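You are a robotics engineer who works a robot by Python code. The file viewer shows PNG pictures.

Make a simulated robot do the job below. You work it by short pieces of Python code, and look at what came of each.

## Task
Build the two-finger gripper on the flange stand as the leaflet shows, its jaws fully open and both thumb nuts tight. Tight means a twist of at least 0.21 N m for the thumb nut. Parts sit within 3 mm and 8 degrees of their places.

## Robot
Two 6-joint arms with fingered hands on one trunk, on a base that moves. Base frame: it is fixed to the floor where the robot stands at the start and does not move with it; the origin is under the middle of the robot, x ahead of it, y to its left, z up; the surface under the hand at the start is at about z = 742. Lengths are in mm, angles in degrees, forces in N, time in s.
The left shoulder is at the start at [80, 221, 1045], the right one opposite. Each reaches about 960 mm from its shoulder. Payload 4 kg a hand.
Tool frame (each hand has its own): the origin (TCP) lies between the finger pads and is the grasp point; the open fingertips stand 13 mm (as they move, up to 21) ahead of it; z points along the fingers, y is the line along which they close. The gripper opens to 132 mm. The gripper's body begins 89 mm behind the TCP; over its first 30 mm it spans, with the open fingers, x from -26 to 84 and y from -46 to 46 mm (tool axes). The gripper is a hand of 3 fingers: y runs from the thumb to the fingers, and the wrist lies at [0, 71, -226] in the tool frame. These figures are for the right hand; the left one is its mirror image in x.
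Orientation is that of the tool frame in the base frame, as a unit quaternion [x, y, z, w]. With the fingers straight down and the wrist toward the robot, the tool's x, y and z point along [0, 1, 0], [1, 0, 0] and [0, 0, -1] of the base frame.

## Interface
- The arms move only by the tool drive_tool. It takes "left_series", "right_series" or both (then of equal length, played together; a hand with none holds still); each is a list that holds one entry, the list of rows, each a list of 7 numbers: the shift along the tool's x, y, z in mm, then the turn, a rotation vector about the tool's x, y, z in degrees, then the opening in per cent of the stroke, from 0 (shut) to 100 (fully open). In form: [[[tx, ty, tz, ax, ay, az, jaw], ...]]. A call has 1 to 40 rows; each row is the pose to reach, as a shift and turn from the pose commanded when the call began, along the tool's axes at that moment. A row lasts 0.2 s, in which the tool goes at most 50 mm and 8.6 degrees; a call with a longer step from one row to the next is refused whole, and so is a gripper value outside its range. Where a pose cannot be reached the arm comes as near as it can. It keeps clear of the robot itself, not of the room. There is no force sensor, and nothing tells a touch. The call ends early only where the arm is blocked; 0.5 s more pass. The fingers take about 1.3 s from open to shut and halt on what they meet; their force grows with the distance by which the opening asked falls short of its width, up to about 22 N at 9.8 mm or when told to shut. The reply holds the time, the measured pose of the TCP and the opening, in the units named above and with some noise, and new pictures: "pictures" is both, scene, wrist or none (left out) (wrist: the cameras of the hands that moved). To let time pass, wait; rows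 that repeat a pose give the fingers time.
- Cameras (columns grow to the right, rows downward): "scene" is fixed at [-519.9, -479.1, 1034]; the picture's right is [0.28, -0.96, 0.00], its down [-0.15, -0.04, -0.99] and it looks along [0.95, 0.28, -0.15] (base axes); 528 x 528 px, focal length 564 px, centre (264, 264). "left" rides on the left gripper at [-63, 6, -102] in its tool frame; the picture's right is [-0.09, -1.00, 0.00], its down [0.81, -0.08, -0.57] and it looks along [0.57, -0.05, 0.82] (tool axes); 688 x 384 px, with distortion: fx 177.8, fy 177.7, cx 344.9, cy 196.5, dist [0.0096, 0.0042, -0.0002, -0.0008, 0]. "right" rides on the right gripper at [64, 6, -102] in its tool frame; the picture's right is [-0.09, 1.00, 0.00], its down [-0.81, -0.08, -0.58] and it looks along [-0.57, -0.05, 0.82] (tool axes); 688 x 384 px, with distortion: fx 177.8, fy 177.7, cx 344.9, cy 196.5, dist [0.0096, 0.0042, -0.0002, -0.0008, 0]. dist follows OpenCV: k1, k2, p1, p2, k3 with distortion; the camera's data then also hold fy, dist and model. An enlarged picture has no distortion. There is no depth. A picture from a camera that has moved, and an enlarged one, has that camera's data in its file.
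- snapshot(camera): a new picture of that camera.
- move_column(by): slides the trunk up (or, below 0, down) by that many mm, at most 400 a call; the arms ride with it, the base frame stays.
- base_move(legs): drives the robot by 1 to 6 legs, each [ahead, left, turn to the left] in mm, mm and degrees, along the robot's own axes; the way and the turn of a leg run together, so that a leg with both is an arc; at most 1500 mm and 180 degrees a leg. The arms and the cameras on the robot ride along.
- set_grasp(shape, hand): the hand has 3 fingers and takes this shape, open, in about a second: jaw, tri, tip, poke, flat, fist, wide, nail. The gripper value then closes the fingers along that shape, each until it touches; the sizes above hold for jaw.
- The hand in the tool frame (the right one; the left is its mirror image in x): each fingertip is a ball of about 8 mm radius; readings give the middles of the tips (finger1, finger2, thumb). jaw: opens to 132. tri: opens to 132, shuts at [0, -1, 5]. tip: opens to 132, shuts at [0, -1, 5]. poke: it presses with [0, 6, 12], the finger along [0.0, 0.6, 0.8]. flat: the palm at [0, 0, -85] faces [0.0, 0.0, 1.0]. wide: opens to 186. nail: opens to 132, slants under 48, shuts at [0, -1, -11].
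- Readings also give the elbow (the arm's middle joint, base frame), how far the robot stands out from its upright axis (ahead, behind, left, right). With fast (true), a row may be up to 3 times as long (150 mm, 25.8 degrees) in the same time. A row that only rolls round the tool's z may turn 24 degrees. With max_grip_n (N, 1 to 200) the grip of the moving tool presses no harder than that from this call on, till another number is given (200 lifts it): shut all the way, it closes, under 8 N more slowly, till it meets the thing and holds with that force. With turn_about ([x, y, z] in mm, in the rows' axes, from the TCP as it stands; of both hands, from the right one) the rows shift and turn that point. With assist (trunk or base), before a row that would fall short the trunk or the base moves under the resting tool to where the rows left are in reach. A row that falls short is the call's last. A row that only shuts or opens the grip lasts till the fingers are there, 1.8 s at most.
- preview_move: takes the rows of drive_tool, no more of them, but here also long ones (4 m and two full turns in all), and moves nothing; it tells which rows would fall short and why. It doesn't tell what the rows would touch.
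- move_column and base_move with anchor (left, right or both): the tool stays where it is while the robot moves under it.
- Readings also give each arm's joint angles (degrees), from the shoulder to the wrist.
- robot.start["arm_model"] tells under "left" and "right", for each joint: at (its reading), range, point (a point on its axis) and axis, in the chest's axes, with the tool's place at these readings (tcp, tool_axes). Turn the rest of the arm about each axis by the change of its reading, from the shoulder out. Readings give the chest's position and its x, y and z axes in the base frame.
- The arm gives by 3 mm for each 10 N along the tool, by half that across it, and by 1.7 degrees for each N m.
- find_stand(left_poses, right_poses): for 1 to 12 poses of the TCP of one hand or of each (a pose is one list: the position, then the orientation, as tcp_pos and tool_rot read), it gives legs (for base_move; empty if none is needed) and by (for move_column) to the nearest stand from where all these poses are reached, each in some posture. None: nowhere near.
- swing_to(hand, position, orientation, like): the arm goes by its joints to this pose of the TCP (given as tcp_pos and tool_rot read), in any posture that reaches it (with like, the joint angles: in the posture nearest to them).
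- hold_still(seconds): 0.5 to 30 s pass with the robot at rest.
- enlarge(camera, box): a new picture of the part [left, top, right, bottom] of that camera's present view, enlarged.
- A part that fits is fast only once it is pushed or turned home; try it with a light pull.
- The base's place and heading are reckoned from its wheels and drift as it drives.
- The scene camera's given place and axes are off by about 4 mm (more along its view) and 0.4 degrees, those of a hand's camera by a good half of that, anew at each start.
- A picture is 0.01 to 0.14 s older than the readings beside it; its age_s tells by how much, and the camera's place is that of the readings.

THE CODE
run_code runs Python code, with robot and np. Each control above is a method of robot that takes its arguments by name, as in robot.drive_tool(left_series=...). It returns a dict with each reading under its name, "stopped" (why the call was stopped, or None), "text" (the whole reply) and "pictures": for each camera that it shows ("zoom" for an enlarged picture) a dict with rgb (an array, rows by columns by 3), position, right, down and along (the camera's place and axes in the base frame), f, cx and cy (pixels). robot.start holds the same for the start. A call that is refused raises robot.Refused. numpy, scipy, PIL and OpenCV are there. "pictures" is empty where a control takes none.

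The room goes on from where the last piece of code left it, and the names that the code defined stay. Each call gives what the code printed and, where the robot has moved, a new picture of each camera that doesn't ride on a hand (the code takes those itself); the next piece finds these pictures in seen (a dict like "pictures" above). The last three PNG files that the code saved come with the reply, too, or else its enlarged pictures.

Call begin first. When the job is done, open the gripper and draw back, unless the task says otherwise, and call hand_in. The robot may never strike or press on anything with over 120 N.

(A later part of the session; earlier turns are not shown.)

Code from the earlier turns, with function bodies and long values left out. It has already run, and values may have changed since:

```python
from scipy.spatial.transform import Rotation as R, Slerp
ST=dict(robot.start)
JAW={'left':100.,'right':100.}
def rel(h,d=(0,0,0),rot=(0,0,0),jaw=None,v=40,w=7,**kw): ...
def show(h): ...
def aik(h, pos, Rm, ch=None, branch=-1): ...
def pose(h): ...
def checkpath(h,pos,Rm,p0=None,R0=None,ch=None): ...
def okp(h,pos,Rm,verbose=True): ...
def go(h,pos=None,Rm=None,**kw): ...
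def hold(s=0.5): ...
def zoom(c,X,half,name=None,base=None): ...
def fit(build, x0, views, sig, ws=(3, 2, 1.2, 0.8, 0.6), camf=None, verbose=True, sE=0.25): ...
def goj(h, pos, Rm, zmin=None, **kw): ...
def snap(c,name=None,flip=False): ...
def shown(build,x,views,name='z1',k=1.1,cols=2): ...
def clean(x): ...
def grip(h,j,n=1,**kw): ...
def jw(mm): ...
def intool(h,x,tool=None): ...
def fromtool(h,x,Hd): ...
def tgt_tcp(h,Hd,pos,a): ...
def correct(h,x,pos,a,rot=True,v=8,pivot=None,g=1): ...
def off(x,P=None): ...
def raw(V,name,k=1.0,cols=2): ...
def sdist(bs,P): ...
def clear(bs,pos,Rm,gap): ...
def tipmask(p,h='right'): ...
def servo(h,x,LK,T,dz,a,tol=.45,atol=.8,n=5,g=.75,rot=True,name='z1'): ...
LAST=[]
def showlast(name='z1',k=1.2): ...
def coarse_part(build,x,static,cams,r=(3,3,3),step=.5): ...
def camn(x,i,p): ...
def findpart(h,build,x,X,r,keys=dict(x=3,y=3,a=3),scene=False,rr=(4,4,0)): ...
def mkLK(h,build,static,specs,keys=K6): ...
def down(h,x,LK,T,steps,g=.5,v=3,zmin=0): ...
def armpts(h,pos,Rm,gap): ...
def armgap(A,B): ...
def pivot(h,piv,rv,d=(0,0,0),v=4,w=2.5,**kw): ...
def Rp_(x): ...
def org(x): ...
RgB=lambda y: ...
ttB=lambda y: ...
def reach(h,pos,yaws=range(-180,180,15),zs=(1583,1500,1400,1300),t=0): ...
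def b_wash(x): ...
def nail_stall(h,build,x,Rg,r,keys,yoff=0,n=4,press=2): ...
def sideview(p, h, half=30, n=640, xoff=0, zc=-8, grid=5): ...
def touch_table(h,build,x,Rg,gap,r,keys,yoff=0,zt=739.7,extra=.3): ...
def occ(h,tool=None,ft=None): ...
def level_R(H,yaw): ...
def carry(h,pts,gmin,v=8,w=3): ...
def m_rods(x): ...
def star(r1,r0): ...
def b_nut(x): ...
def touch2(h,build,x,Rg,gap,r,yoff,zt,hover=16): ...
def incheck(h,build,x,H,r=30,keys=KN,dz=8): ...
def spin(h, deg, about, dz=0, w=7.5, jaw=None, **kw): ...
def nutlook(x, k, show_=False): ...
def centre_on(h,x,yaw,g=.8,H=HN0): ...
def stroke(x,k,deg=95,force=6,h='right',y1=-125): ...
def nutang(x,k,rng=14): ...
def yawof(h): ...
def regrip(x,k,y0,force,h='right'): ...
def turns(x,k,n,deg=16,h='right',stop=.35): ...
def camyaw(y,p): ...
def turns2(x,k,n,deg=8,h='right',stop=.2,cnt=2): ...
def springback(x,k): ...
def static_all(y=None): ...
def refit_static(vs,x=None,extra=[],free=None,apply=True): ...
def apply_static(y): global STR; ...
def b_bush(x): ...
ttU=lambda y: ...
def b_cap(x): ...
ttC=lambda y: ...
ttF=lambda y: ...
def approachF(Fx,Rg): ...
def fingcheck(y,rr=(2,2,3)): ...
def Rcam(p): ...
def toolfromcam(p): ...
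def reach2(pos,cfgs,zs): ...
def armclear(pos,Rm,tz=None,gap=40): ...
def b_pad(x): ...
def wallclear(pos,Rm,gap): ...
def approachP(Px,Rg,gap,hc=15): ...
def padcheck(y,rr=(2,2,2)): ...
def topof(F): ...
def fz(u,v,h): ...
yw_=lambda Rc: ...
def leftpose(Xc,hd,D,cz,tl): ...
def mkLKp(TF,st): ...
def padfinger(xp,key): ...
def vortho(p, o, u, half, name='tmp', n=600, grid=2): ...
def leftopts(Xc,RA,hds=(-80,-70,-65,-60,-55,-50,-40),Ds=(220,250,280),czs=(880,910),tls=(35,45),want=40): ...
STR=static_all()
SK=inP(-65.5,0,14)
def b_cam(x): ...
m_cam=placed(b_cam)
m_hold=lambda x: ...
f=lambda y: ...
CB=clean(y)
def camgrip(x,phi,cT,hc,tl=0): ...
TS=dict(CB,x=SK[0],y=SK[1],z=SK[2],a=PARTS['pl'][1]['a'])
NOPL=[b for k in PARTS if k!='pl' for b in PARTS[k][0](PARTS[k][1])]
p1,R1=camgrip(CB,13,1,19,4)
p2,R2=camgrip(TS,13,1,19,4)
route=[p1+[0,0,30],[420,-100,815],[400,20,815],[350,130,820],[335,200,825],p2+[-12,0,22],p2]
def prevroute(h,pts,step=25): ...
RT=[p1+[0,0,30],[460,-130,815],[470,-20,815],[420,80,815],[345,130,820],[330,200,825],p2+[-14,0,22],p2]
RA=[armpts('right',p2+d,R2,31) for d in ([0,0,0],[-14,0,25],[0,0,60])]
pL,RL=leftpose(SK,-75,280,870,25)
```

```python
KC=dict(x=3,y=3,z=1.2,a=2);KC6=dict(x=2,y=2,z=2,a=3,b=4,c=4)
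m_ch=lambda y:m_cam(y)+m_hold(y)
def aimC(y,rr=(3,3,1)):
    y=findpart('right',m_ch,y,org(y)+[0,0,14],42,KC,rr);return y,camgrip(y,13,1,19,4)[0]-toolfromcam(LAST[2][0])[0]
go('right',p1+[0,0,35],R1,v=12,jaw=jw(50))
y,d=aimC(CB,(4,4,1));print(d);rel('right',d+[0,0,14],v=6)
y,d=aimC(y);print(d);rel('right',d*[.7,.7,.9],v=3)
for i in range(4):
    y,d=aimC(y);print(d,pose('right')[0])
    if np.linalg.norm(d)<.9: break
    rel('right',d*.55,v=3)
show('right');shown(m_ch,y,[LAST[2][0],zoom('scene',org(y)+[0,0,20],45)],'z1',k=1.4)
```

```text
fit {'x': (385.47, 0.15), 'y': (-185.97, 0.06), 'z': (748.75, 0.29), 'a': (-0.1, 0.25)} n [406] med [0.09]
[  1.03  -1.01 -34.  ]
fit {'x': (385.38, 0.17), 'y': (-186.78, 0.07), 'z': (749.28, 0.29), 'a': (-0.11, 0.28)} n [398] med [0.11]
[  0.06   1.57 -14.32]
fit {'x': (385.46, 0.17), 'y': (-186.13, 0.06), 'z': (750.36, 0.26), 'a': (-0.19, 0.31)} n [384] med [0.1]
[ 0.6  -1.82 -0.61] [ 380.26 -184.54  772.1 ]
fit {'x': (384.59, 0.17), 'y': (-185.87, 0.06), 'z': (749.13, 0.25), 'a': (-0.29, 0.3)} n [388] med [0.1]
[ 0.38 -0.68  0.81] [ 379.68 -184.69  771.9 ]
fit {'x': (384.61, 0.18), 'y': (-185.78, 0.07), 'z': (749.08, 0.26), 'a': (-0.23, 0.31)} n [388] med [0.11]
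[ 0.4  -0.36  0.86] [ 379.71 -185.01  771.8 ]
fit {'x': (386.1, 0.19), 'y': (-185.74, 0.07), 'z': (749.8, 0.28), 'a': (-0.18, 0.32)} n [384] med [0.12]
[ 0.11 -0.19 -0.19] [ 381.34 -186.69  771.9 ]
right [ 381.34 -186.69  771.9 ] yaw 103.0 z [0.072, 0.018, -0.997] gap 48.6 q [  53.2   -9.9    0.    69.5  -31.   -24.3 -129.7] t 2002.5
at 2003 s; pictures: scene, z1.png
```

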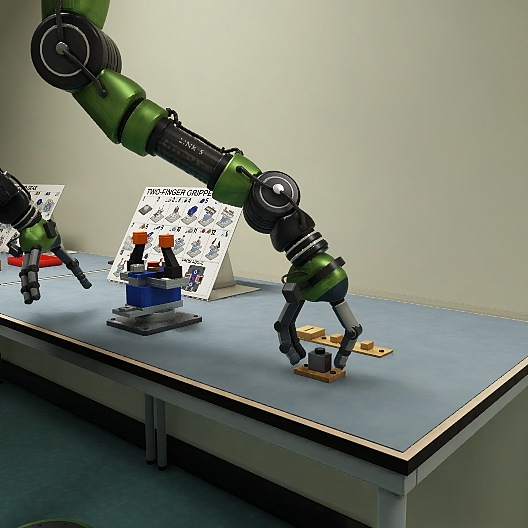

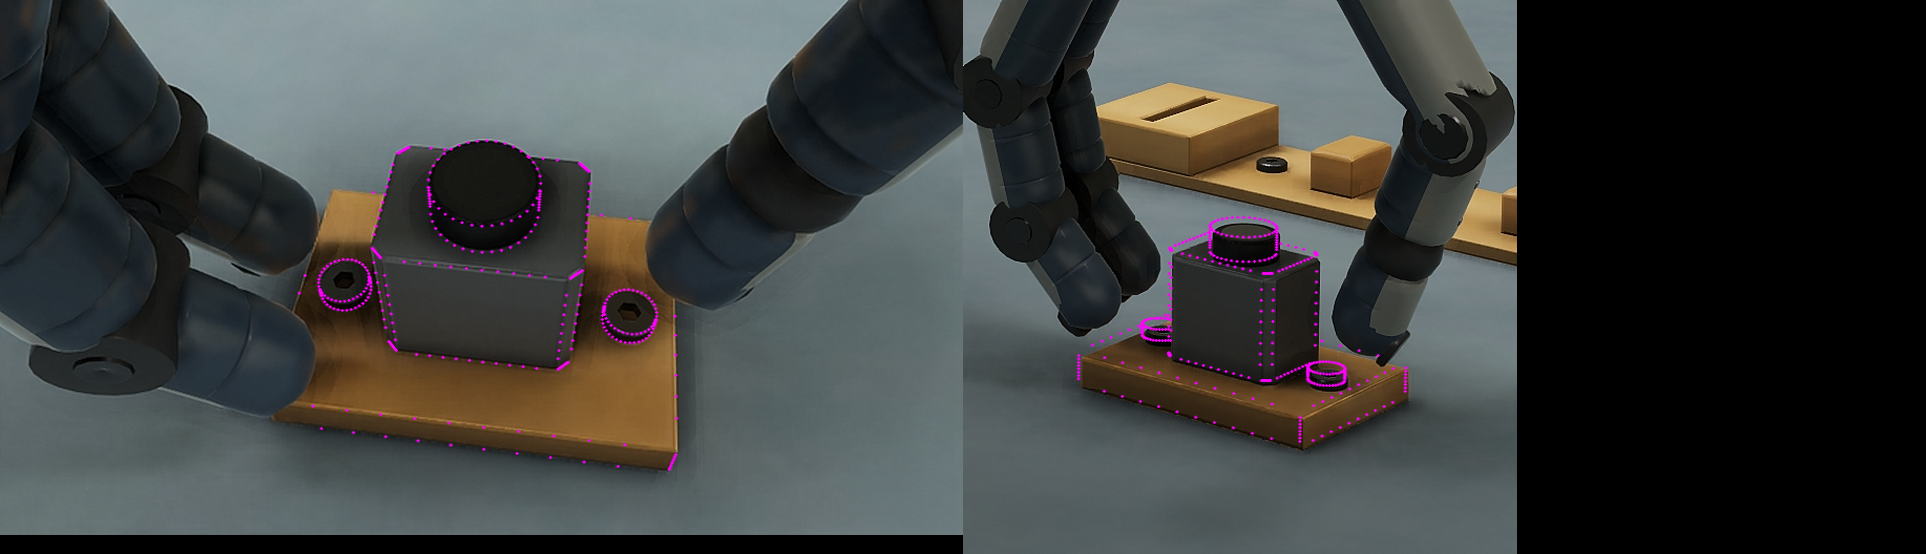

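```python
def camcheck(y,rr=(2,2,2),ph=None):
    X=org(y)+[0,0,12];vs=[tipmask(zoom('right',X,38)),tipmask(zoom('scene',X+[0,0,4],35))]
    y=coarse_part(m_cam,clean(y),[],vs[:1],rr);y=fit(m_cam,y,vs[:1],KC6,ws=(1.5,1,.7),verbose=False);LAST[:]=[m_cam,y,vs];H=intool('right',y,toolfromcam(vs[0]))
    tips=np.array(ST['right_fingertips']);print('pose',org(y).round(1),np.round([y['a'],y['b'],y['c']],1),'in hand',H[0],H[1][:,2],'gap',ST['right_finger_gap'],'tips in block',((tips-H[0])@H[1]).round(1).tolist());return clean(y),H
grip('right',jw(36),1,max_grip_n=7);grip('right',0,2,max_grip_n=7);print(ST['right_fingertips'])
xc,Hc=camcheck(y);showlast('z1',1.4)
```

```text
[[12.7, 7.7, 5.7], [-12.0, 21.1, 4.8], [-0.4, -23.7, 4.4]]
pose [ 386.7 -185.4  749.5] [-0.2  0.2 -0.2] in hand [-3.4  -1.7  24.67] [-0.08  0.01 -1.  ] gap 19.9 tips in block [[-19.2, 5.1, 17.7], [1.6, 23.7, 20.6], [0.6, -22.6, 19.8]]
at 2005 s; pictures: scene, z1.png
```

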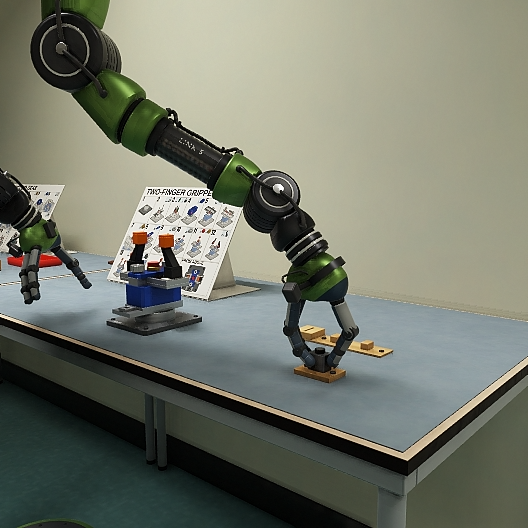

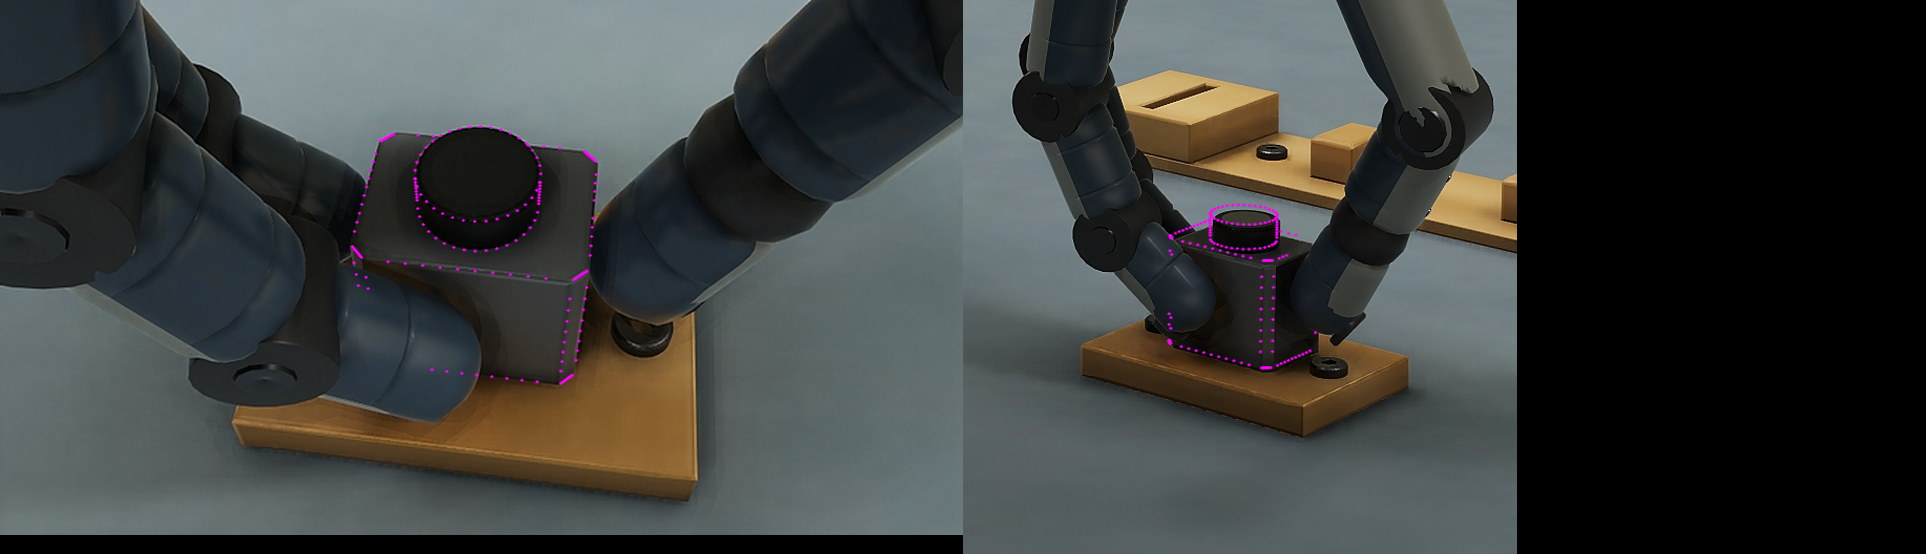

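```python
rel('right',[0,0,3.5],v=2);hold(1);xc,Hc=camcheck(fromtool('right',xc,Hc))
hold(3);xc,Hc=camcheck(fromtool('right',xc,Hc));showlast('z1',1.4)
```

```text
pose [ 387.1 -185.8  753.9] [-1.4  1.3 -1.9] in hand [-3.43 -1.11 24.23] [-0.1   0.03 -0.99] gap 18.5 tips in block [[-18.5, 2.1, 18.1], [0.8, 21.2, 20.2], [-0.2, -21.2, 19.3]]
pose [ 387.5 -185.8  753.6] [-1.8  1.3 -2. ] in hand [-3.62 -1.25 24.49] [-0.11  0.03 -0.99] gap 18.5 tips in block [[-18.7, 2.0, 18.4], [0.5, 21.2, 20.5], [-0.3, -21.1, 19.5]]
at 2010 s; pictures: scene, z1.png
```

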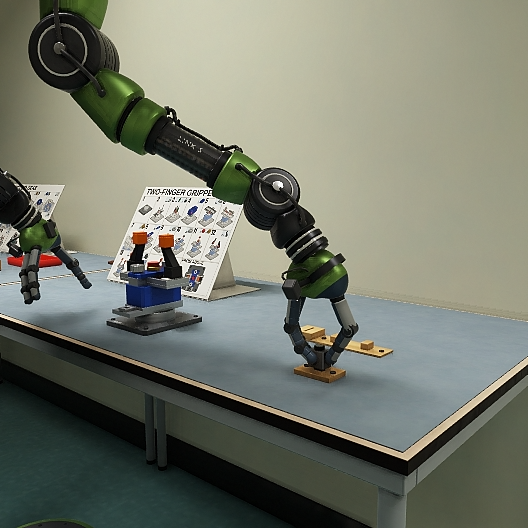

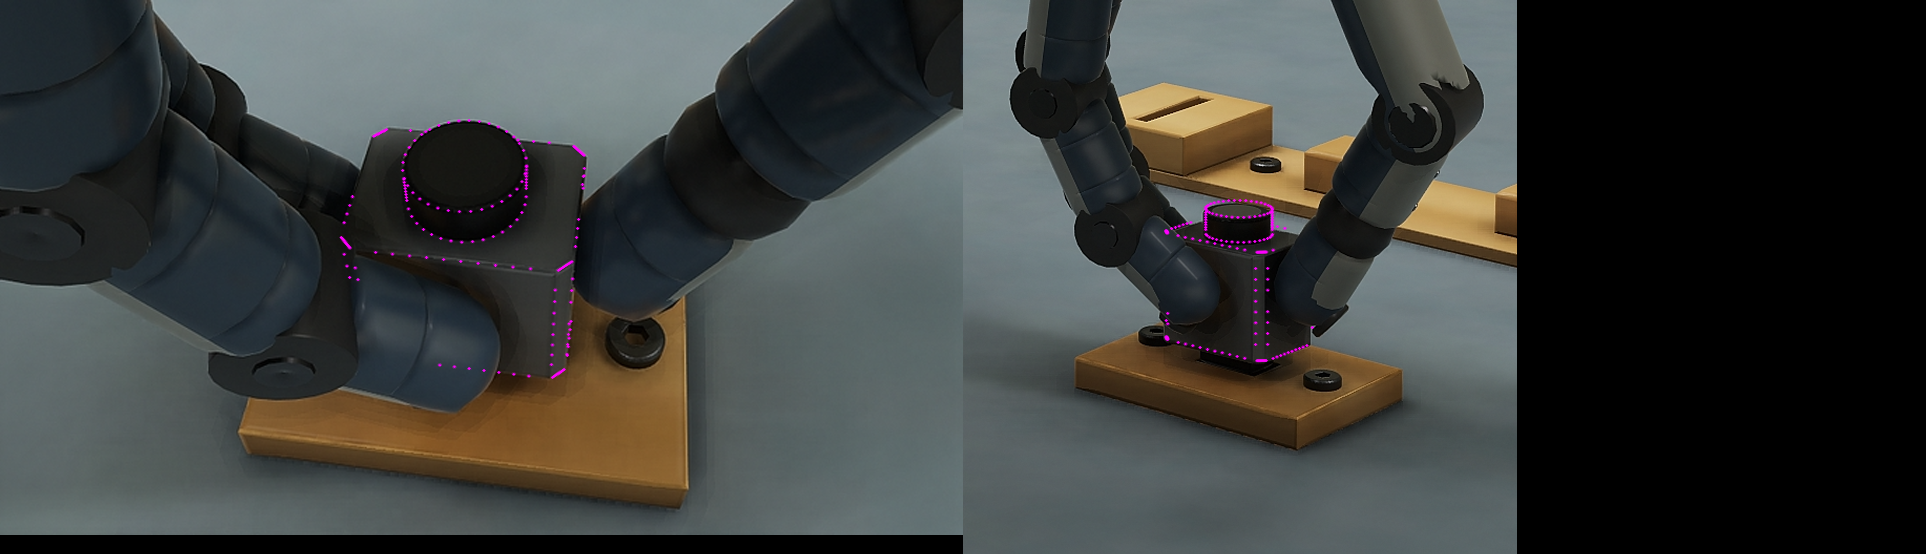

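```python
rel('right',[0,0,7],v=2);hold(1);xc,Hc=camcheck(fromtool('right',xc,Hc))
hold(4);xc,Hc=camcheck(fromtool('right',xc,Hc))
vs=[tipmask(zoom('right',org(xc)+[0,0,8],38)),tipmask(zoom('scene',org(xc)+[0,0,8],30)),tipmask(zoom('left',org(xc)+[0,0,8],30))]
raw(vs,'z1',k=1.4)
```

```text
pose [ 386.3 -185.6  759.5] [-1.1  0.8 -1.7] in hand [-3.8  -1.13 24.42] [-0.09  0.03 -1.  ] gap 18.4 tips in block [[-18.7, 2.1, 18.4], [0.7, 21.2, 20.3], [-0.5, -21.2, 19.5]]
pose [ 386.4 -185.5  759.3] [-1.1  0.7 -1.6] in hand [-3.9  -1.11 24.55] [-0.09  0.03 -1.  ] gap 18.4 tips in block [[-18.8, 2.1, 18.6], [0.7, 21.1, 20.4], [-0.6, -21.2, 19.6]]
at 2016 s; pictures: scene, z1.png
```

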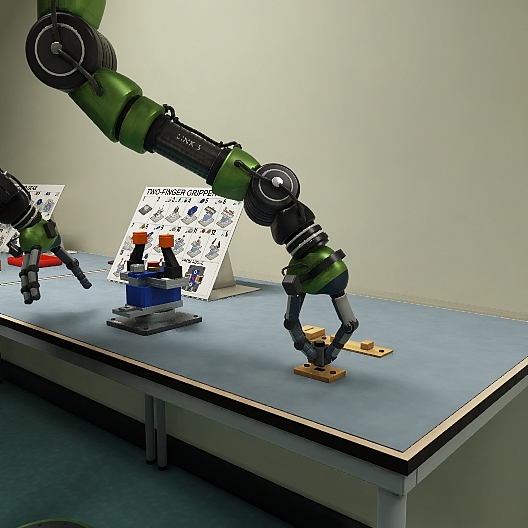

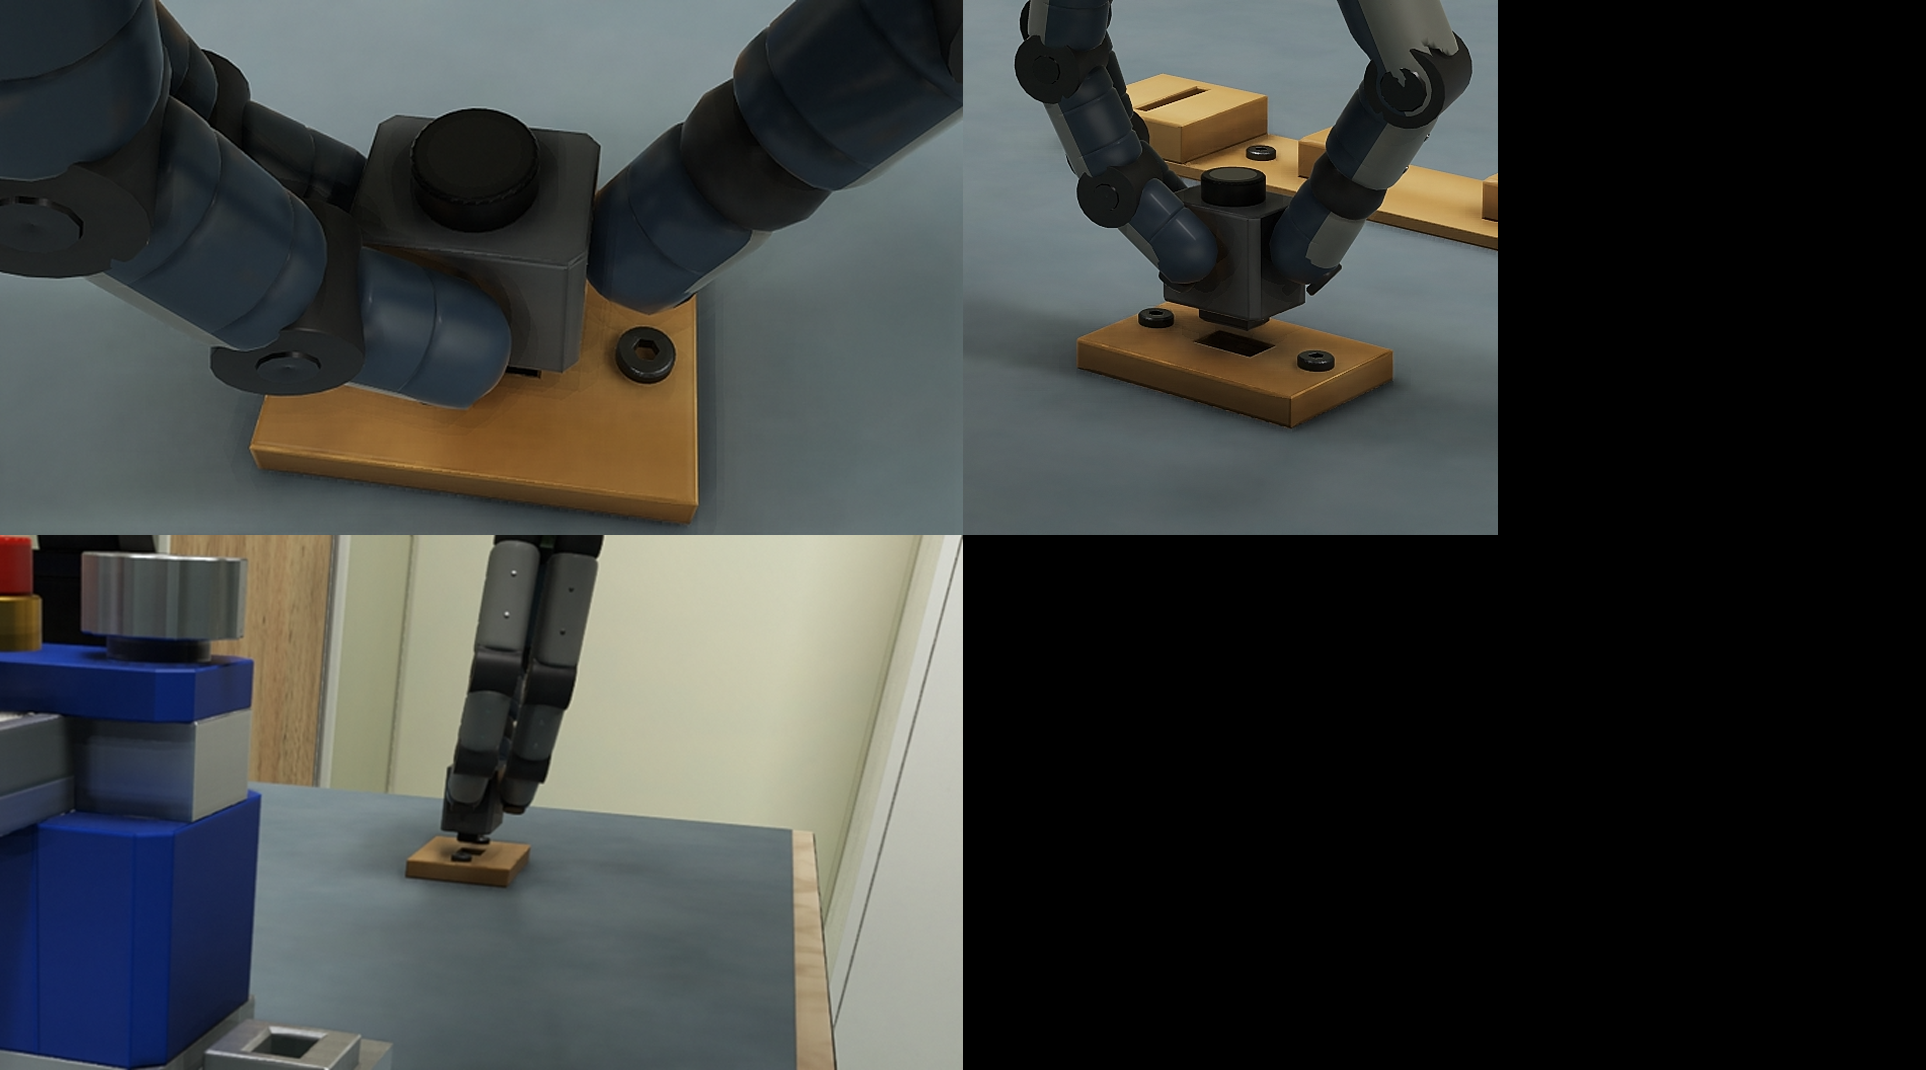

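```python
xc.update(ph=5,pl=5,pw=8)
p2,R2=tgt_tcp('right',Hc,SK,TS['a']);Rn=pose('right')[1];print(p2,yw_(R2),R2[:,2],clear(NOPL,p2,R2,31))
RT=[pose('right')[0]+[0,0,22],[455,-130,812],[465,-20,812],[405,40,812],[335,95,815],[318,190,822],p2+[-25,0,18]]
prevroute('right',[(q,R2) for q in RT])
ok=True
for a,b in zip(RT,RT[1:]):
    L=[np.array(a)+(np.array(b)-np.array(a))*s for s in np.linspace(0,1,8)]
    m_=min(aik('right',p,R2)[1] for p in L);c_=min(clear(STR,p,R2,31)[0] for p in L);b_=min(sdist(STR,(p+R2@Hc[0]+[0,0,-5])[None])[0] for p in L)
    print(np.round(b),m_.round(),c_,round(b_),min(armgap(armpts('right',p,R2,31),armpts('left',*pose('left'),132)) for p in L).round())
```

```text
[346.06 242.41 808.64] 103.5 [ 0.08  0.05 -1.  ] (5.8, array([  0., -24.,   4.]))
25 every row is in reach
Traceback (most recent call last):
  File "code301", line 9, in <module>
    print(np.round(b),m_.round(),c_,round(b_),min(armgap(armpts('right',p,R2,31),armpts('left',*pose('left'),132)) for p in L).round())
                                              ^^^^^^^^^^^^^^^^^^^^^^^^^^^^^^^^^^^^^^^^^^^^^^^^^^^^^^^^^^^^^^^^^^^^^^^^^^^^^^^^^^^^^^
AttributeError: 'float' object has no attribute 'round'
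at 2016 s; pictures: scene
```

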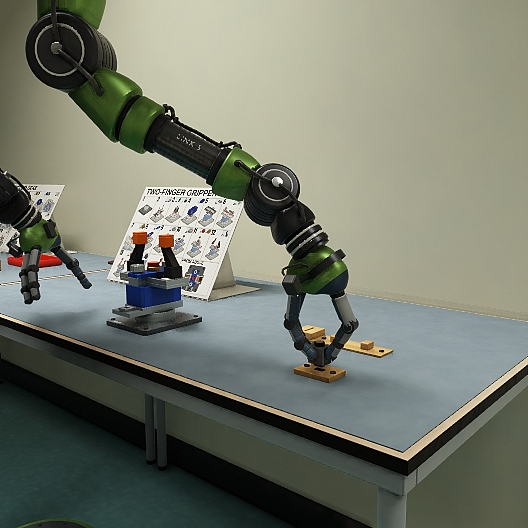

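```python
good=True
for a,b in zip(RT,RT[1:]):
    L=[np.array(a)+(np.array(b)-np.array(a))*s for s in np.linspace(0,1,8)]
    m_=min(aik('right',p,R2)[1] for p in L);c_=min(clear(STR,p,R2,31)[0] for p in L);b_=min(sdist(STR,(p+R2@Hc[0]+[0,0,-5])[None])[0] for p in L)
    g_=min(armgap(armpts('right',p,R2,31),armpts('left',*pose('left'),132)) for p in L)
    print(np.round(b),round(m_),c_,round(b_),round(g_));good&=bool(m_>5 and c_>18 and b_>12 and g_>30)
if good:
    carry('right',[(np.array(q,float),R2) for q in RT[:3]],16,v=12,w=2)
    xc,Hc=camcheck(fromtool('right',xc,Hc))
    carry('right',[(np.array(q,float),R2) for q in RT[3:]],16,v=12,w=2)
    xc,Hc=camcheck(fromtool('right',xc,Hc))
    LKc=mkLK('right',m_cam,STR,[('right',lambda o:(o+[0,0,12]+SK)/2+[5,0,0],45),('left',lambda o:(o+[0,0,12]+SK)/2,40),('scene',lambda o:(o+[0,0,12]+SK)/2,45)],KC6)
    xc,f,vs=LKc(xc,verbose=True);print(off(xc,SK));showlast('z1',1.35)
```

```text
[ 455 -130  812] 32 240.3 299 310
[465 -20 812] 51 131.7 192 322
[405  40 812] 42 71.9 133 295
[335  95 815] 36 47.1 90 236
[318 190 822] 20 32.4 31 148
[321. 242. 827.] 16 30.0 18 101
at [ 382. -186.  805.] gap 18.4
at [ 455. -130.  812.] gap 18.4
at [465. -20. 812.] gap 18.4
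pose [467.4 -18.1 789.1] [-0.3 -0.3 -0.2] in hand [-4.11 -1.19 24.66] [-0.09  0.03 -1.  ] gap 18.4 tips in block [[-18.9, 2.0, 18.8], [0.5, 21.2, 20.5], [-0.6, -21.2, 19.7]]
at [405.  40. 812.] gap 18.4
at [335.  95. 815.] gap 18.4
at [318. 190. 822.] gap 18.4
at [321. 242. 827.] gap 18.4
pose [327.  245.4 800.8] [-1.1  0.9 -0.1] in hand [-3.74 -1.13 24.33] [-0.11  0.03 -0.99] gap 18.4 tips in block [[-18.9, 1.9, 18.1], [0.3, 21.2, 20.2], [-0.4, -21.2, 19.4]]
fit {'x': (327.66, 0.17), 'y': (244.06, 0.25), 'z': (800.22, 0.1), 'a': (-1.14, 0.7), 'b': (-0.85, 0.4), 'c': (-0.12, 0.38)} n [363, 530, 1125] med [0.14, 0.16, 0.16]
  cam shifts [array([ 0.21, -1.45, -1.19]), array([-0.95, -1.32, -0.1 ]), array([-0.54, -1.4 ,  0.13])]
(array([-24.5 ,   0.63,  15.68]), array([-1.14, -0.85, -0.12]))
at 2031 s; pictures: scene, z1.png
```

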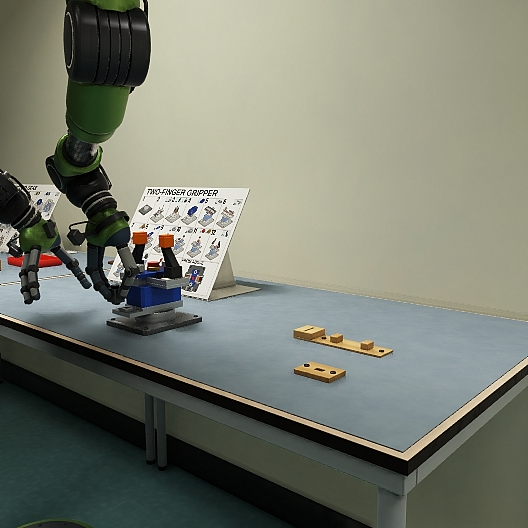

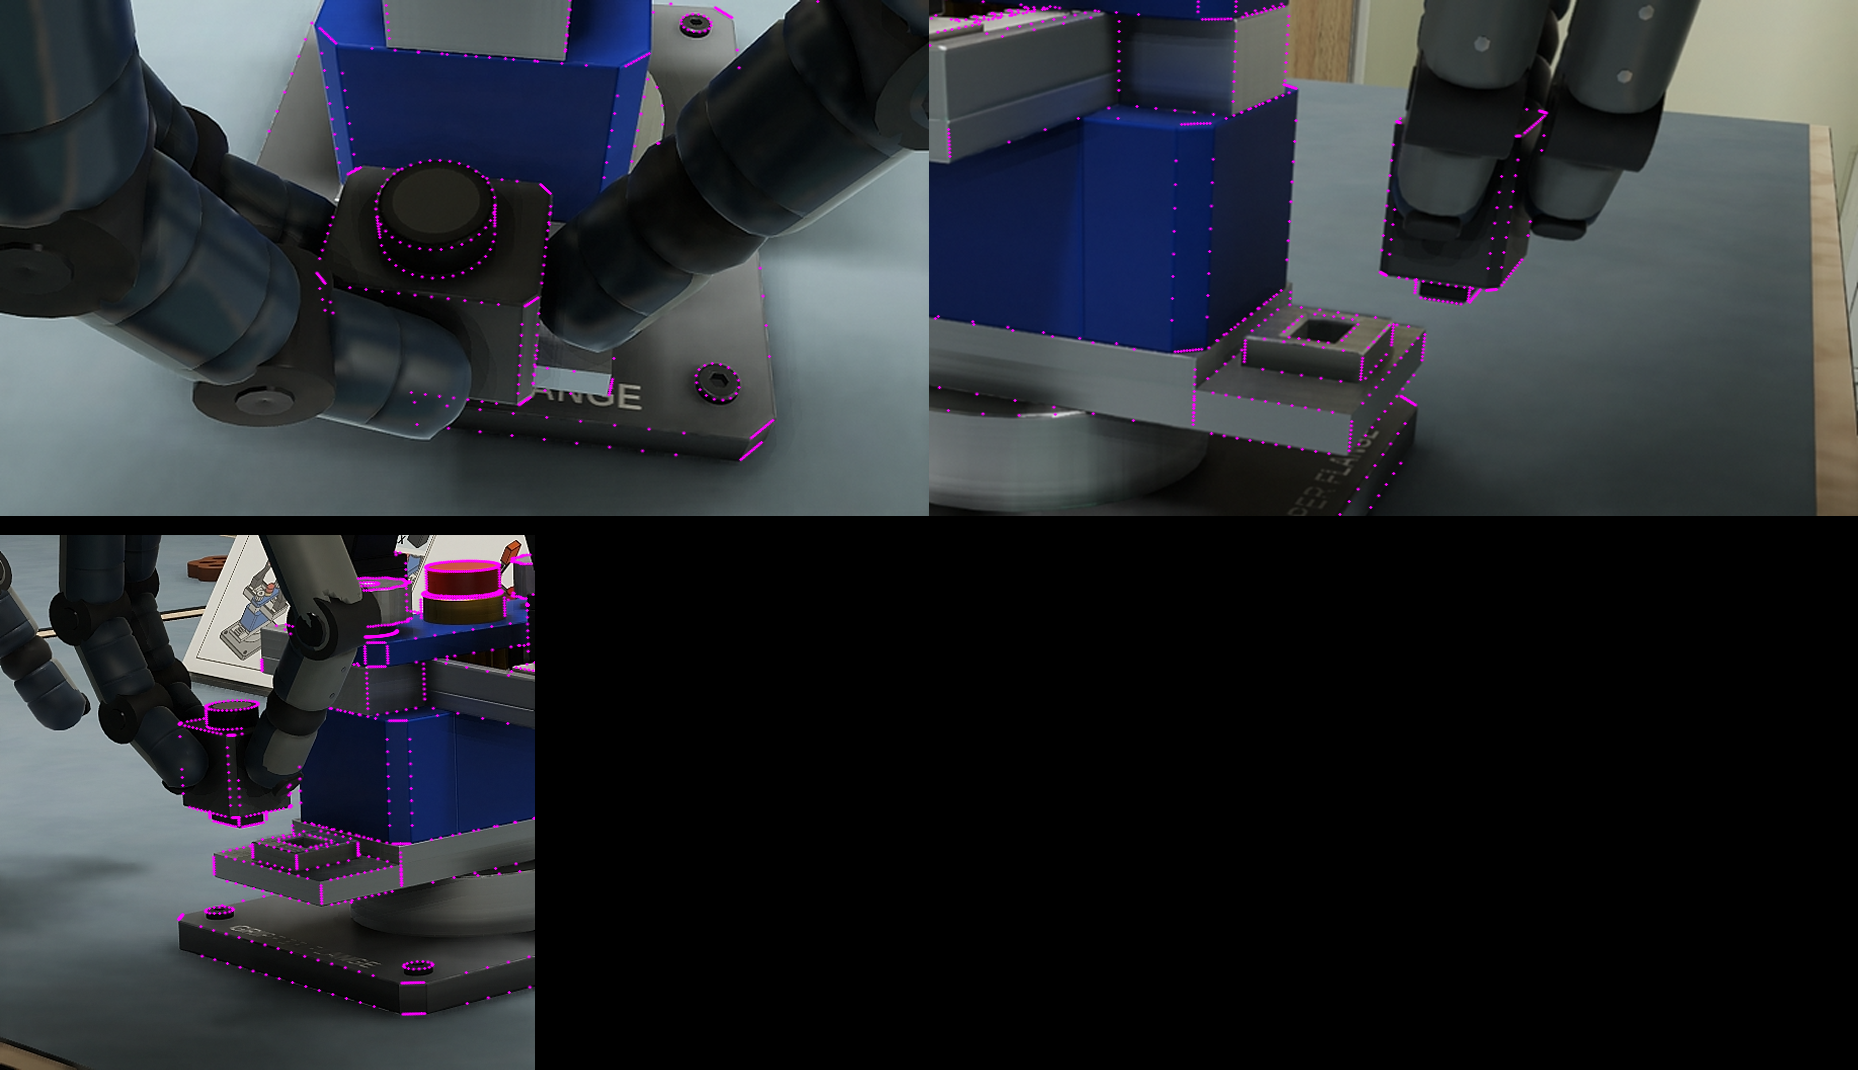

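```python
xc=correct('right',xc,SK+[-5,0,11],TS['a'],v=5,g=.7)
xc,f,vs=LKc(xc);print(off(xc,SK))
xc=servo('right',xc,LKc,SK,8,TS['a'],tol=.4,atol=1.0,g=.6);showlast('z1',1.35);show('right')
```

```text
(array([-3.82,  0.32, 11.72]), array([-1.76, -0.18,  0.53]))
servo [-0.69 -0.21  8.57] [-1.11 -0.12  0.16]
servo [-0.52 -0.09  7.42] [-1.1   0.14 -0.03]
servo [-0.14 -0.63  6.97] [-1.   -0.45  0.12]
servo [ 0.34 -0.29  7.54] [-1.03 -0.48  0.12]
servo [0.51 0.07 8.23] [-0.93 -0.5   0.28]
right [346.84 241.61 816.9 ] yaw 104.4 z [0.071, 0.05, -0.996] gap 18.4 q [-62.1 -13.8   0.   81.9 -27.5 -95.5 -35.9] t 2034.9
at 2035 s; pictures: scene, z1.png
```

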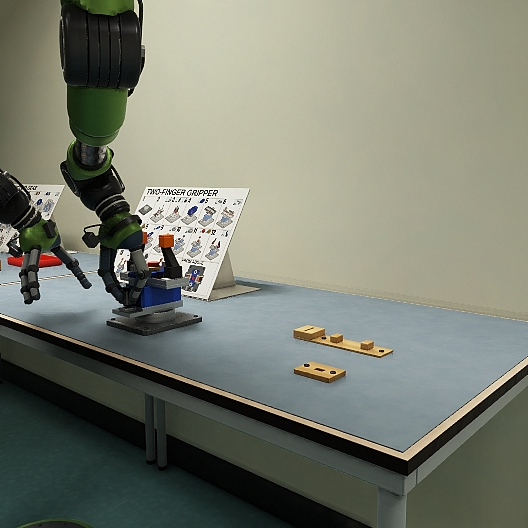

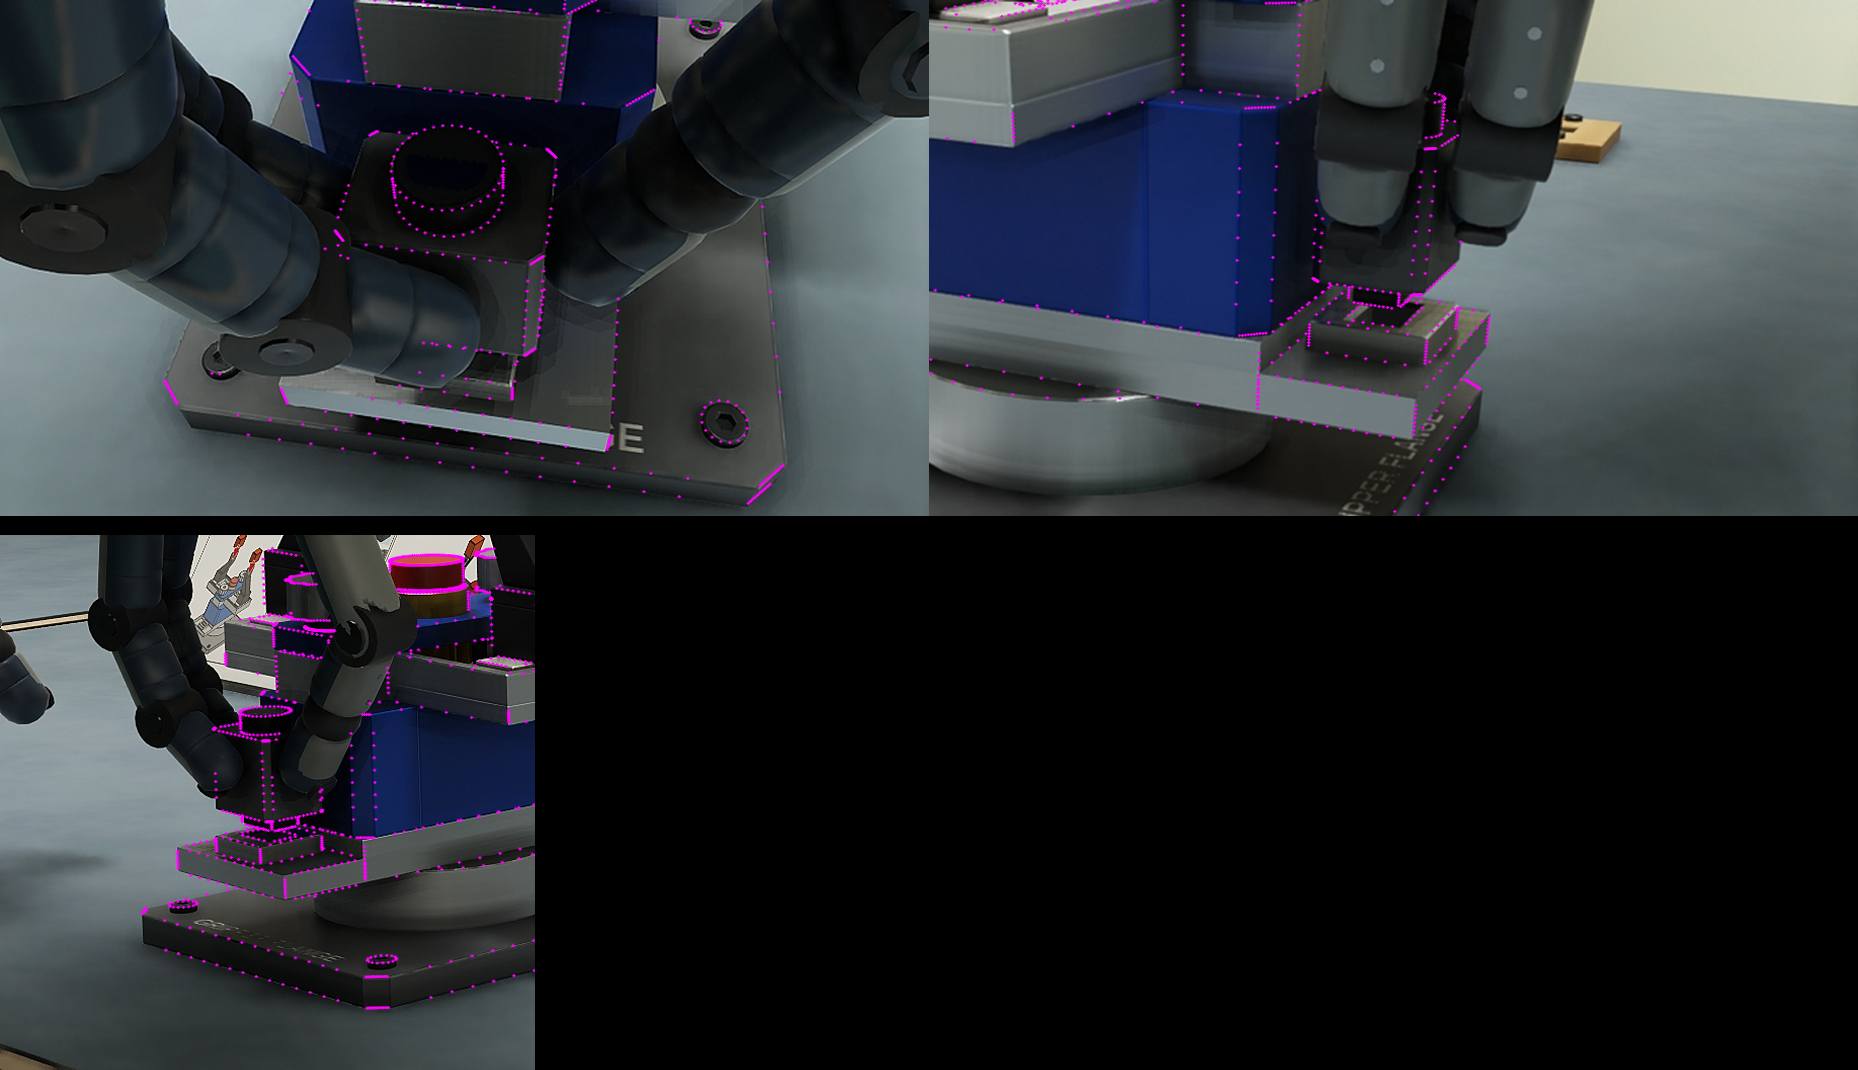

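```python
xc=down('right',xc,LKc,SK,[2,2,2,2],zmin=0,g=.5);showlast('z1',1.35)
```

```text
down 2 [-0.05  0.02  6.72] [-0.97 -0.25  0.07] tcp [346.9  241.97 814.7 ] gap 18.4
down 2 [-0.85 -0.21  5.5 ] [-0.95  0.58  0.01] tcp [346.17 241.64 813.7 ] gap 18.4
down 2 [-0.25  0.54  3.45] [-0.81 -0.26  0.22] tcp [346.  242.  812.3] gap 18.4
down 2 [0.11 0.26 2.24] [-0.96  0.21  0.19] tcp [347.24 242.67 811.  ] gap 18.4
at 2037 s; pictures: scene, z1.png
```

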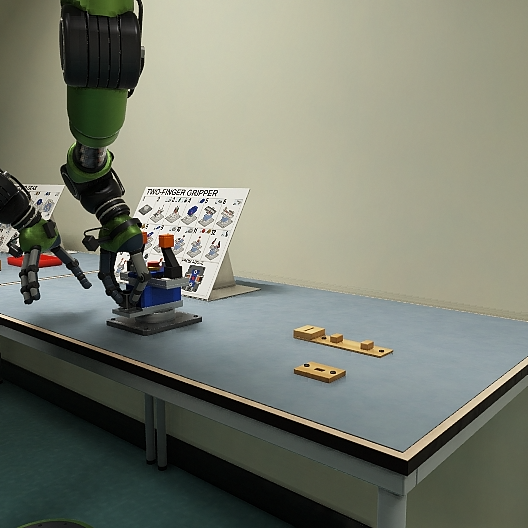

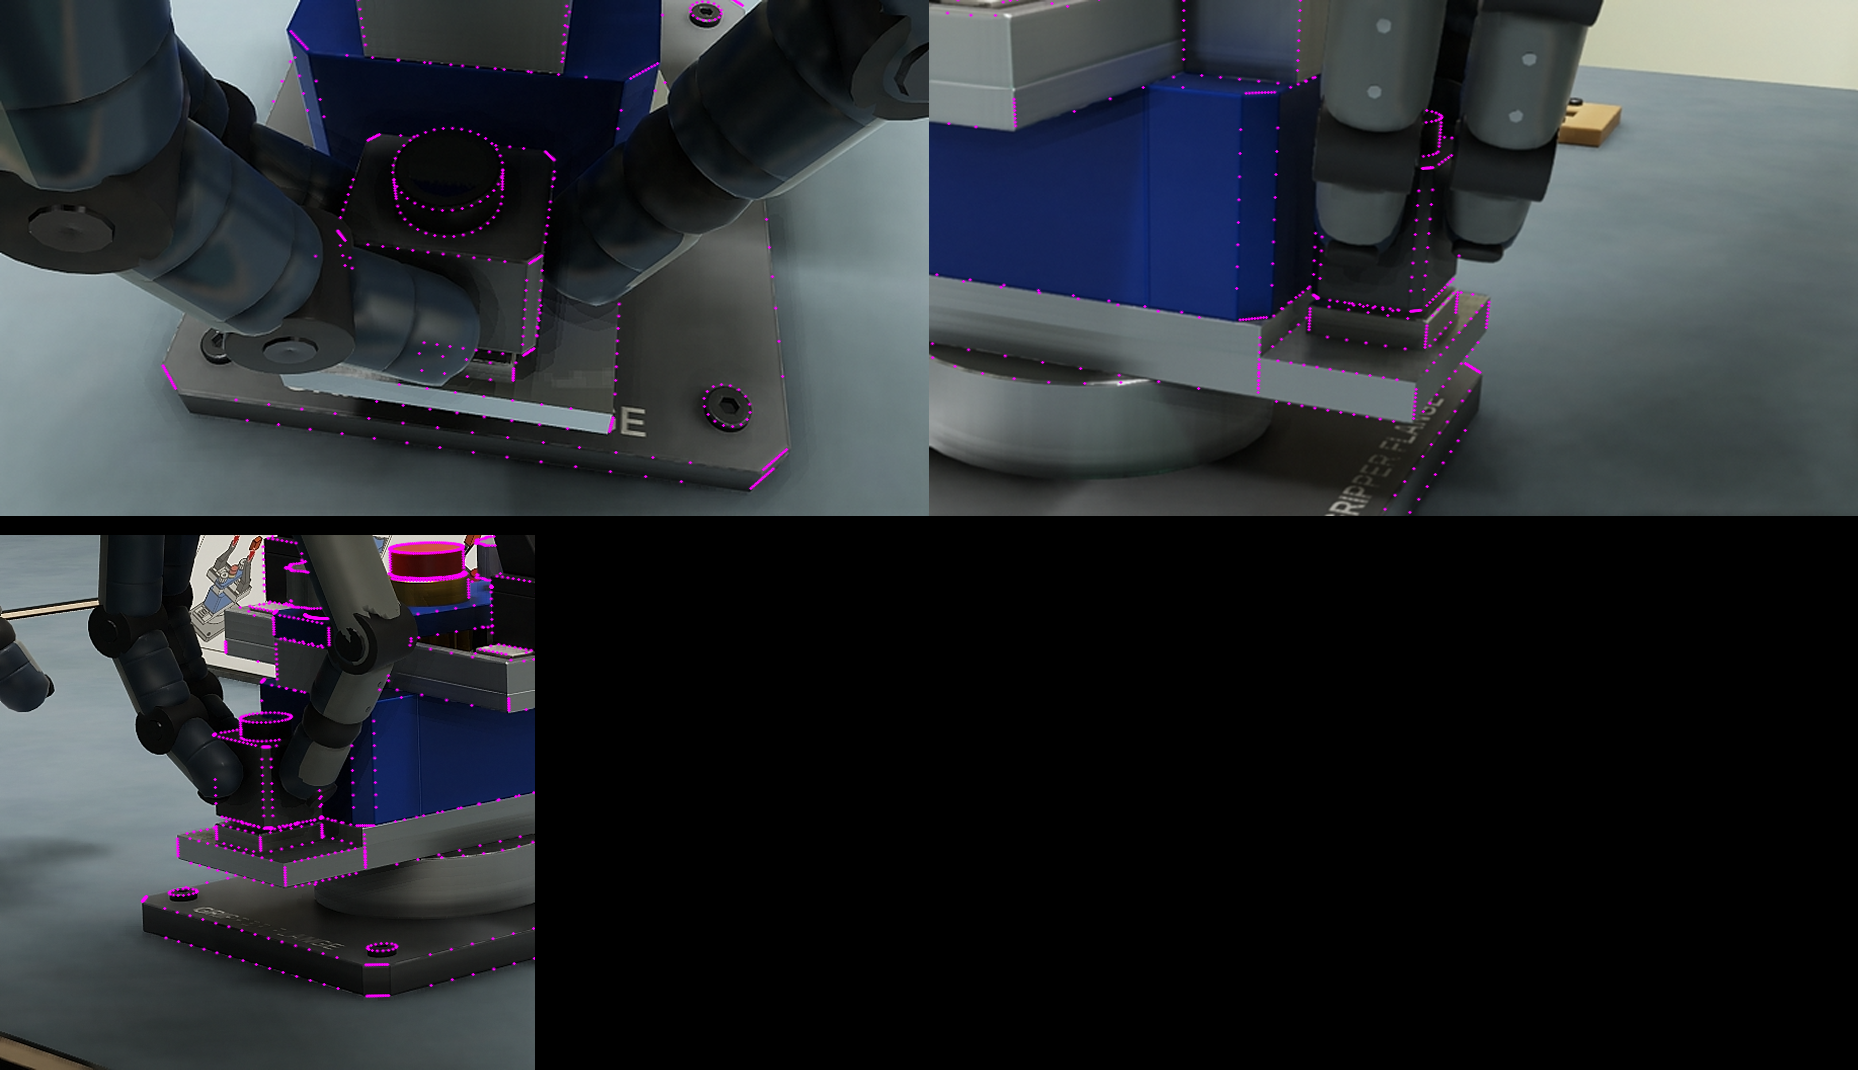

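```python
def camstep(dz,v=2):
    global xc
    rel('right',[0,0,-dz],v=v);xc,f,vs=LKc(dict(xc,z=max(SK[2],xc['z']-dz*.5)),r=(1,1,2))
    print('step',dz,*off(xc,SK),'tcp',pose('right')[0],'in hand',intool('right',xc,toolfromcam(camn(xc,0,vs[0])))[0])
camstep(1.5);camstep(1.5)
grip('right',0,2,max_grip_n=13);camstep(1.5);camstep(1.5);showlast('z1',1.35)
```

```text
step 1.5 [-0.13  0.38  0.95] [-0.2   1.09  0.21] tcp [346.83 241.39 809.3 ] in hand [-3.69 -0.93 24.08]
step 1.5 [-0.11  0.47  0.29] [-1.05  0.29  0.2 ] tcp [347.59 243.59 807.  ] in hand [-3.34 -0.86 22.72]
step 1.5 [-0.17  0.46  0.32] [-0.96  0.22  0.1 ] tcp [346.36 241.94 807.  ] in hand [-3.24 -0.18 22.04]
step 1.5 [-0.17  0.45  0.31] [-1.04  0.29  0.02] tcp [346.81 241.92 806.5 ] in hand [-3.1  -0.29 21.35]
at 2040 s; pictures: scene, z1.png
```

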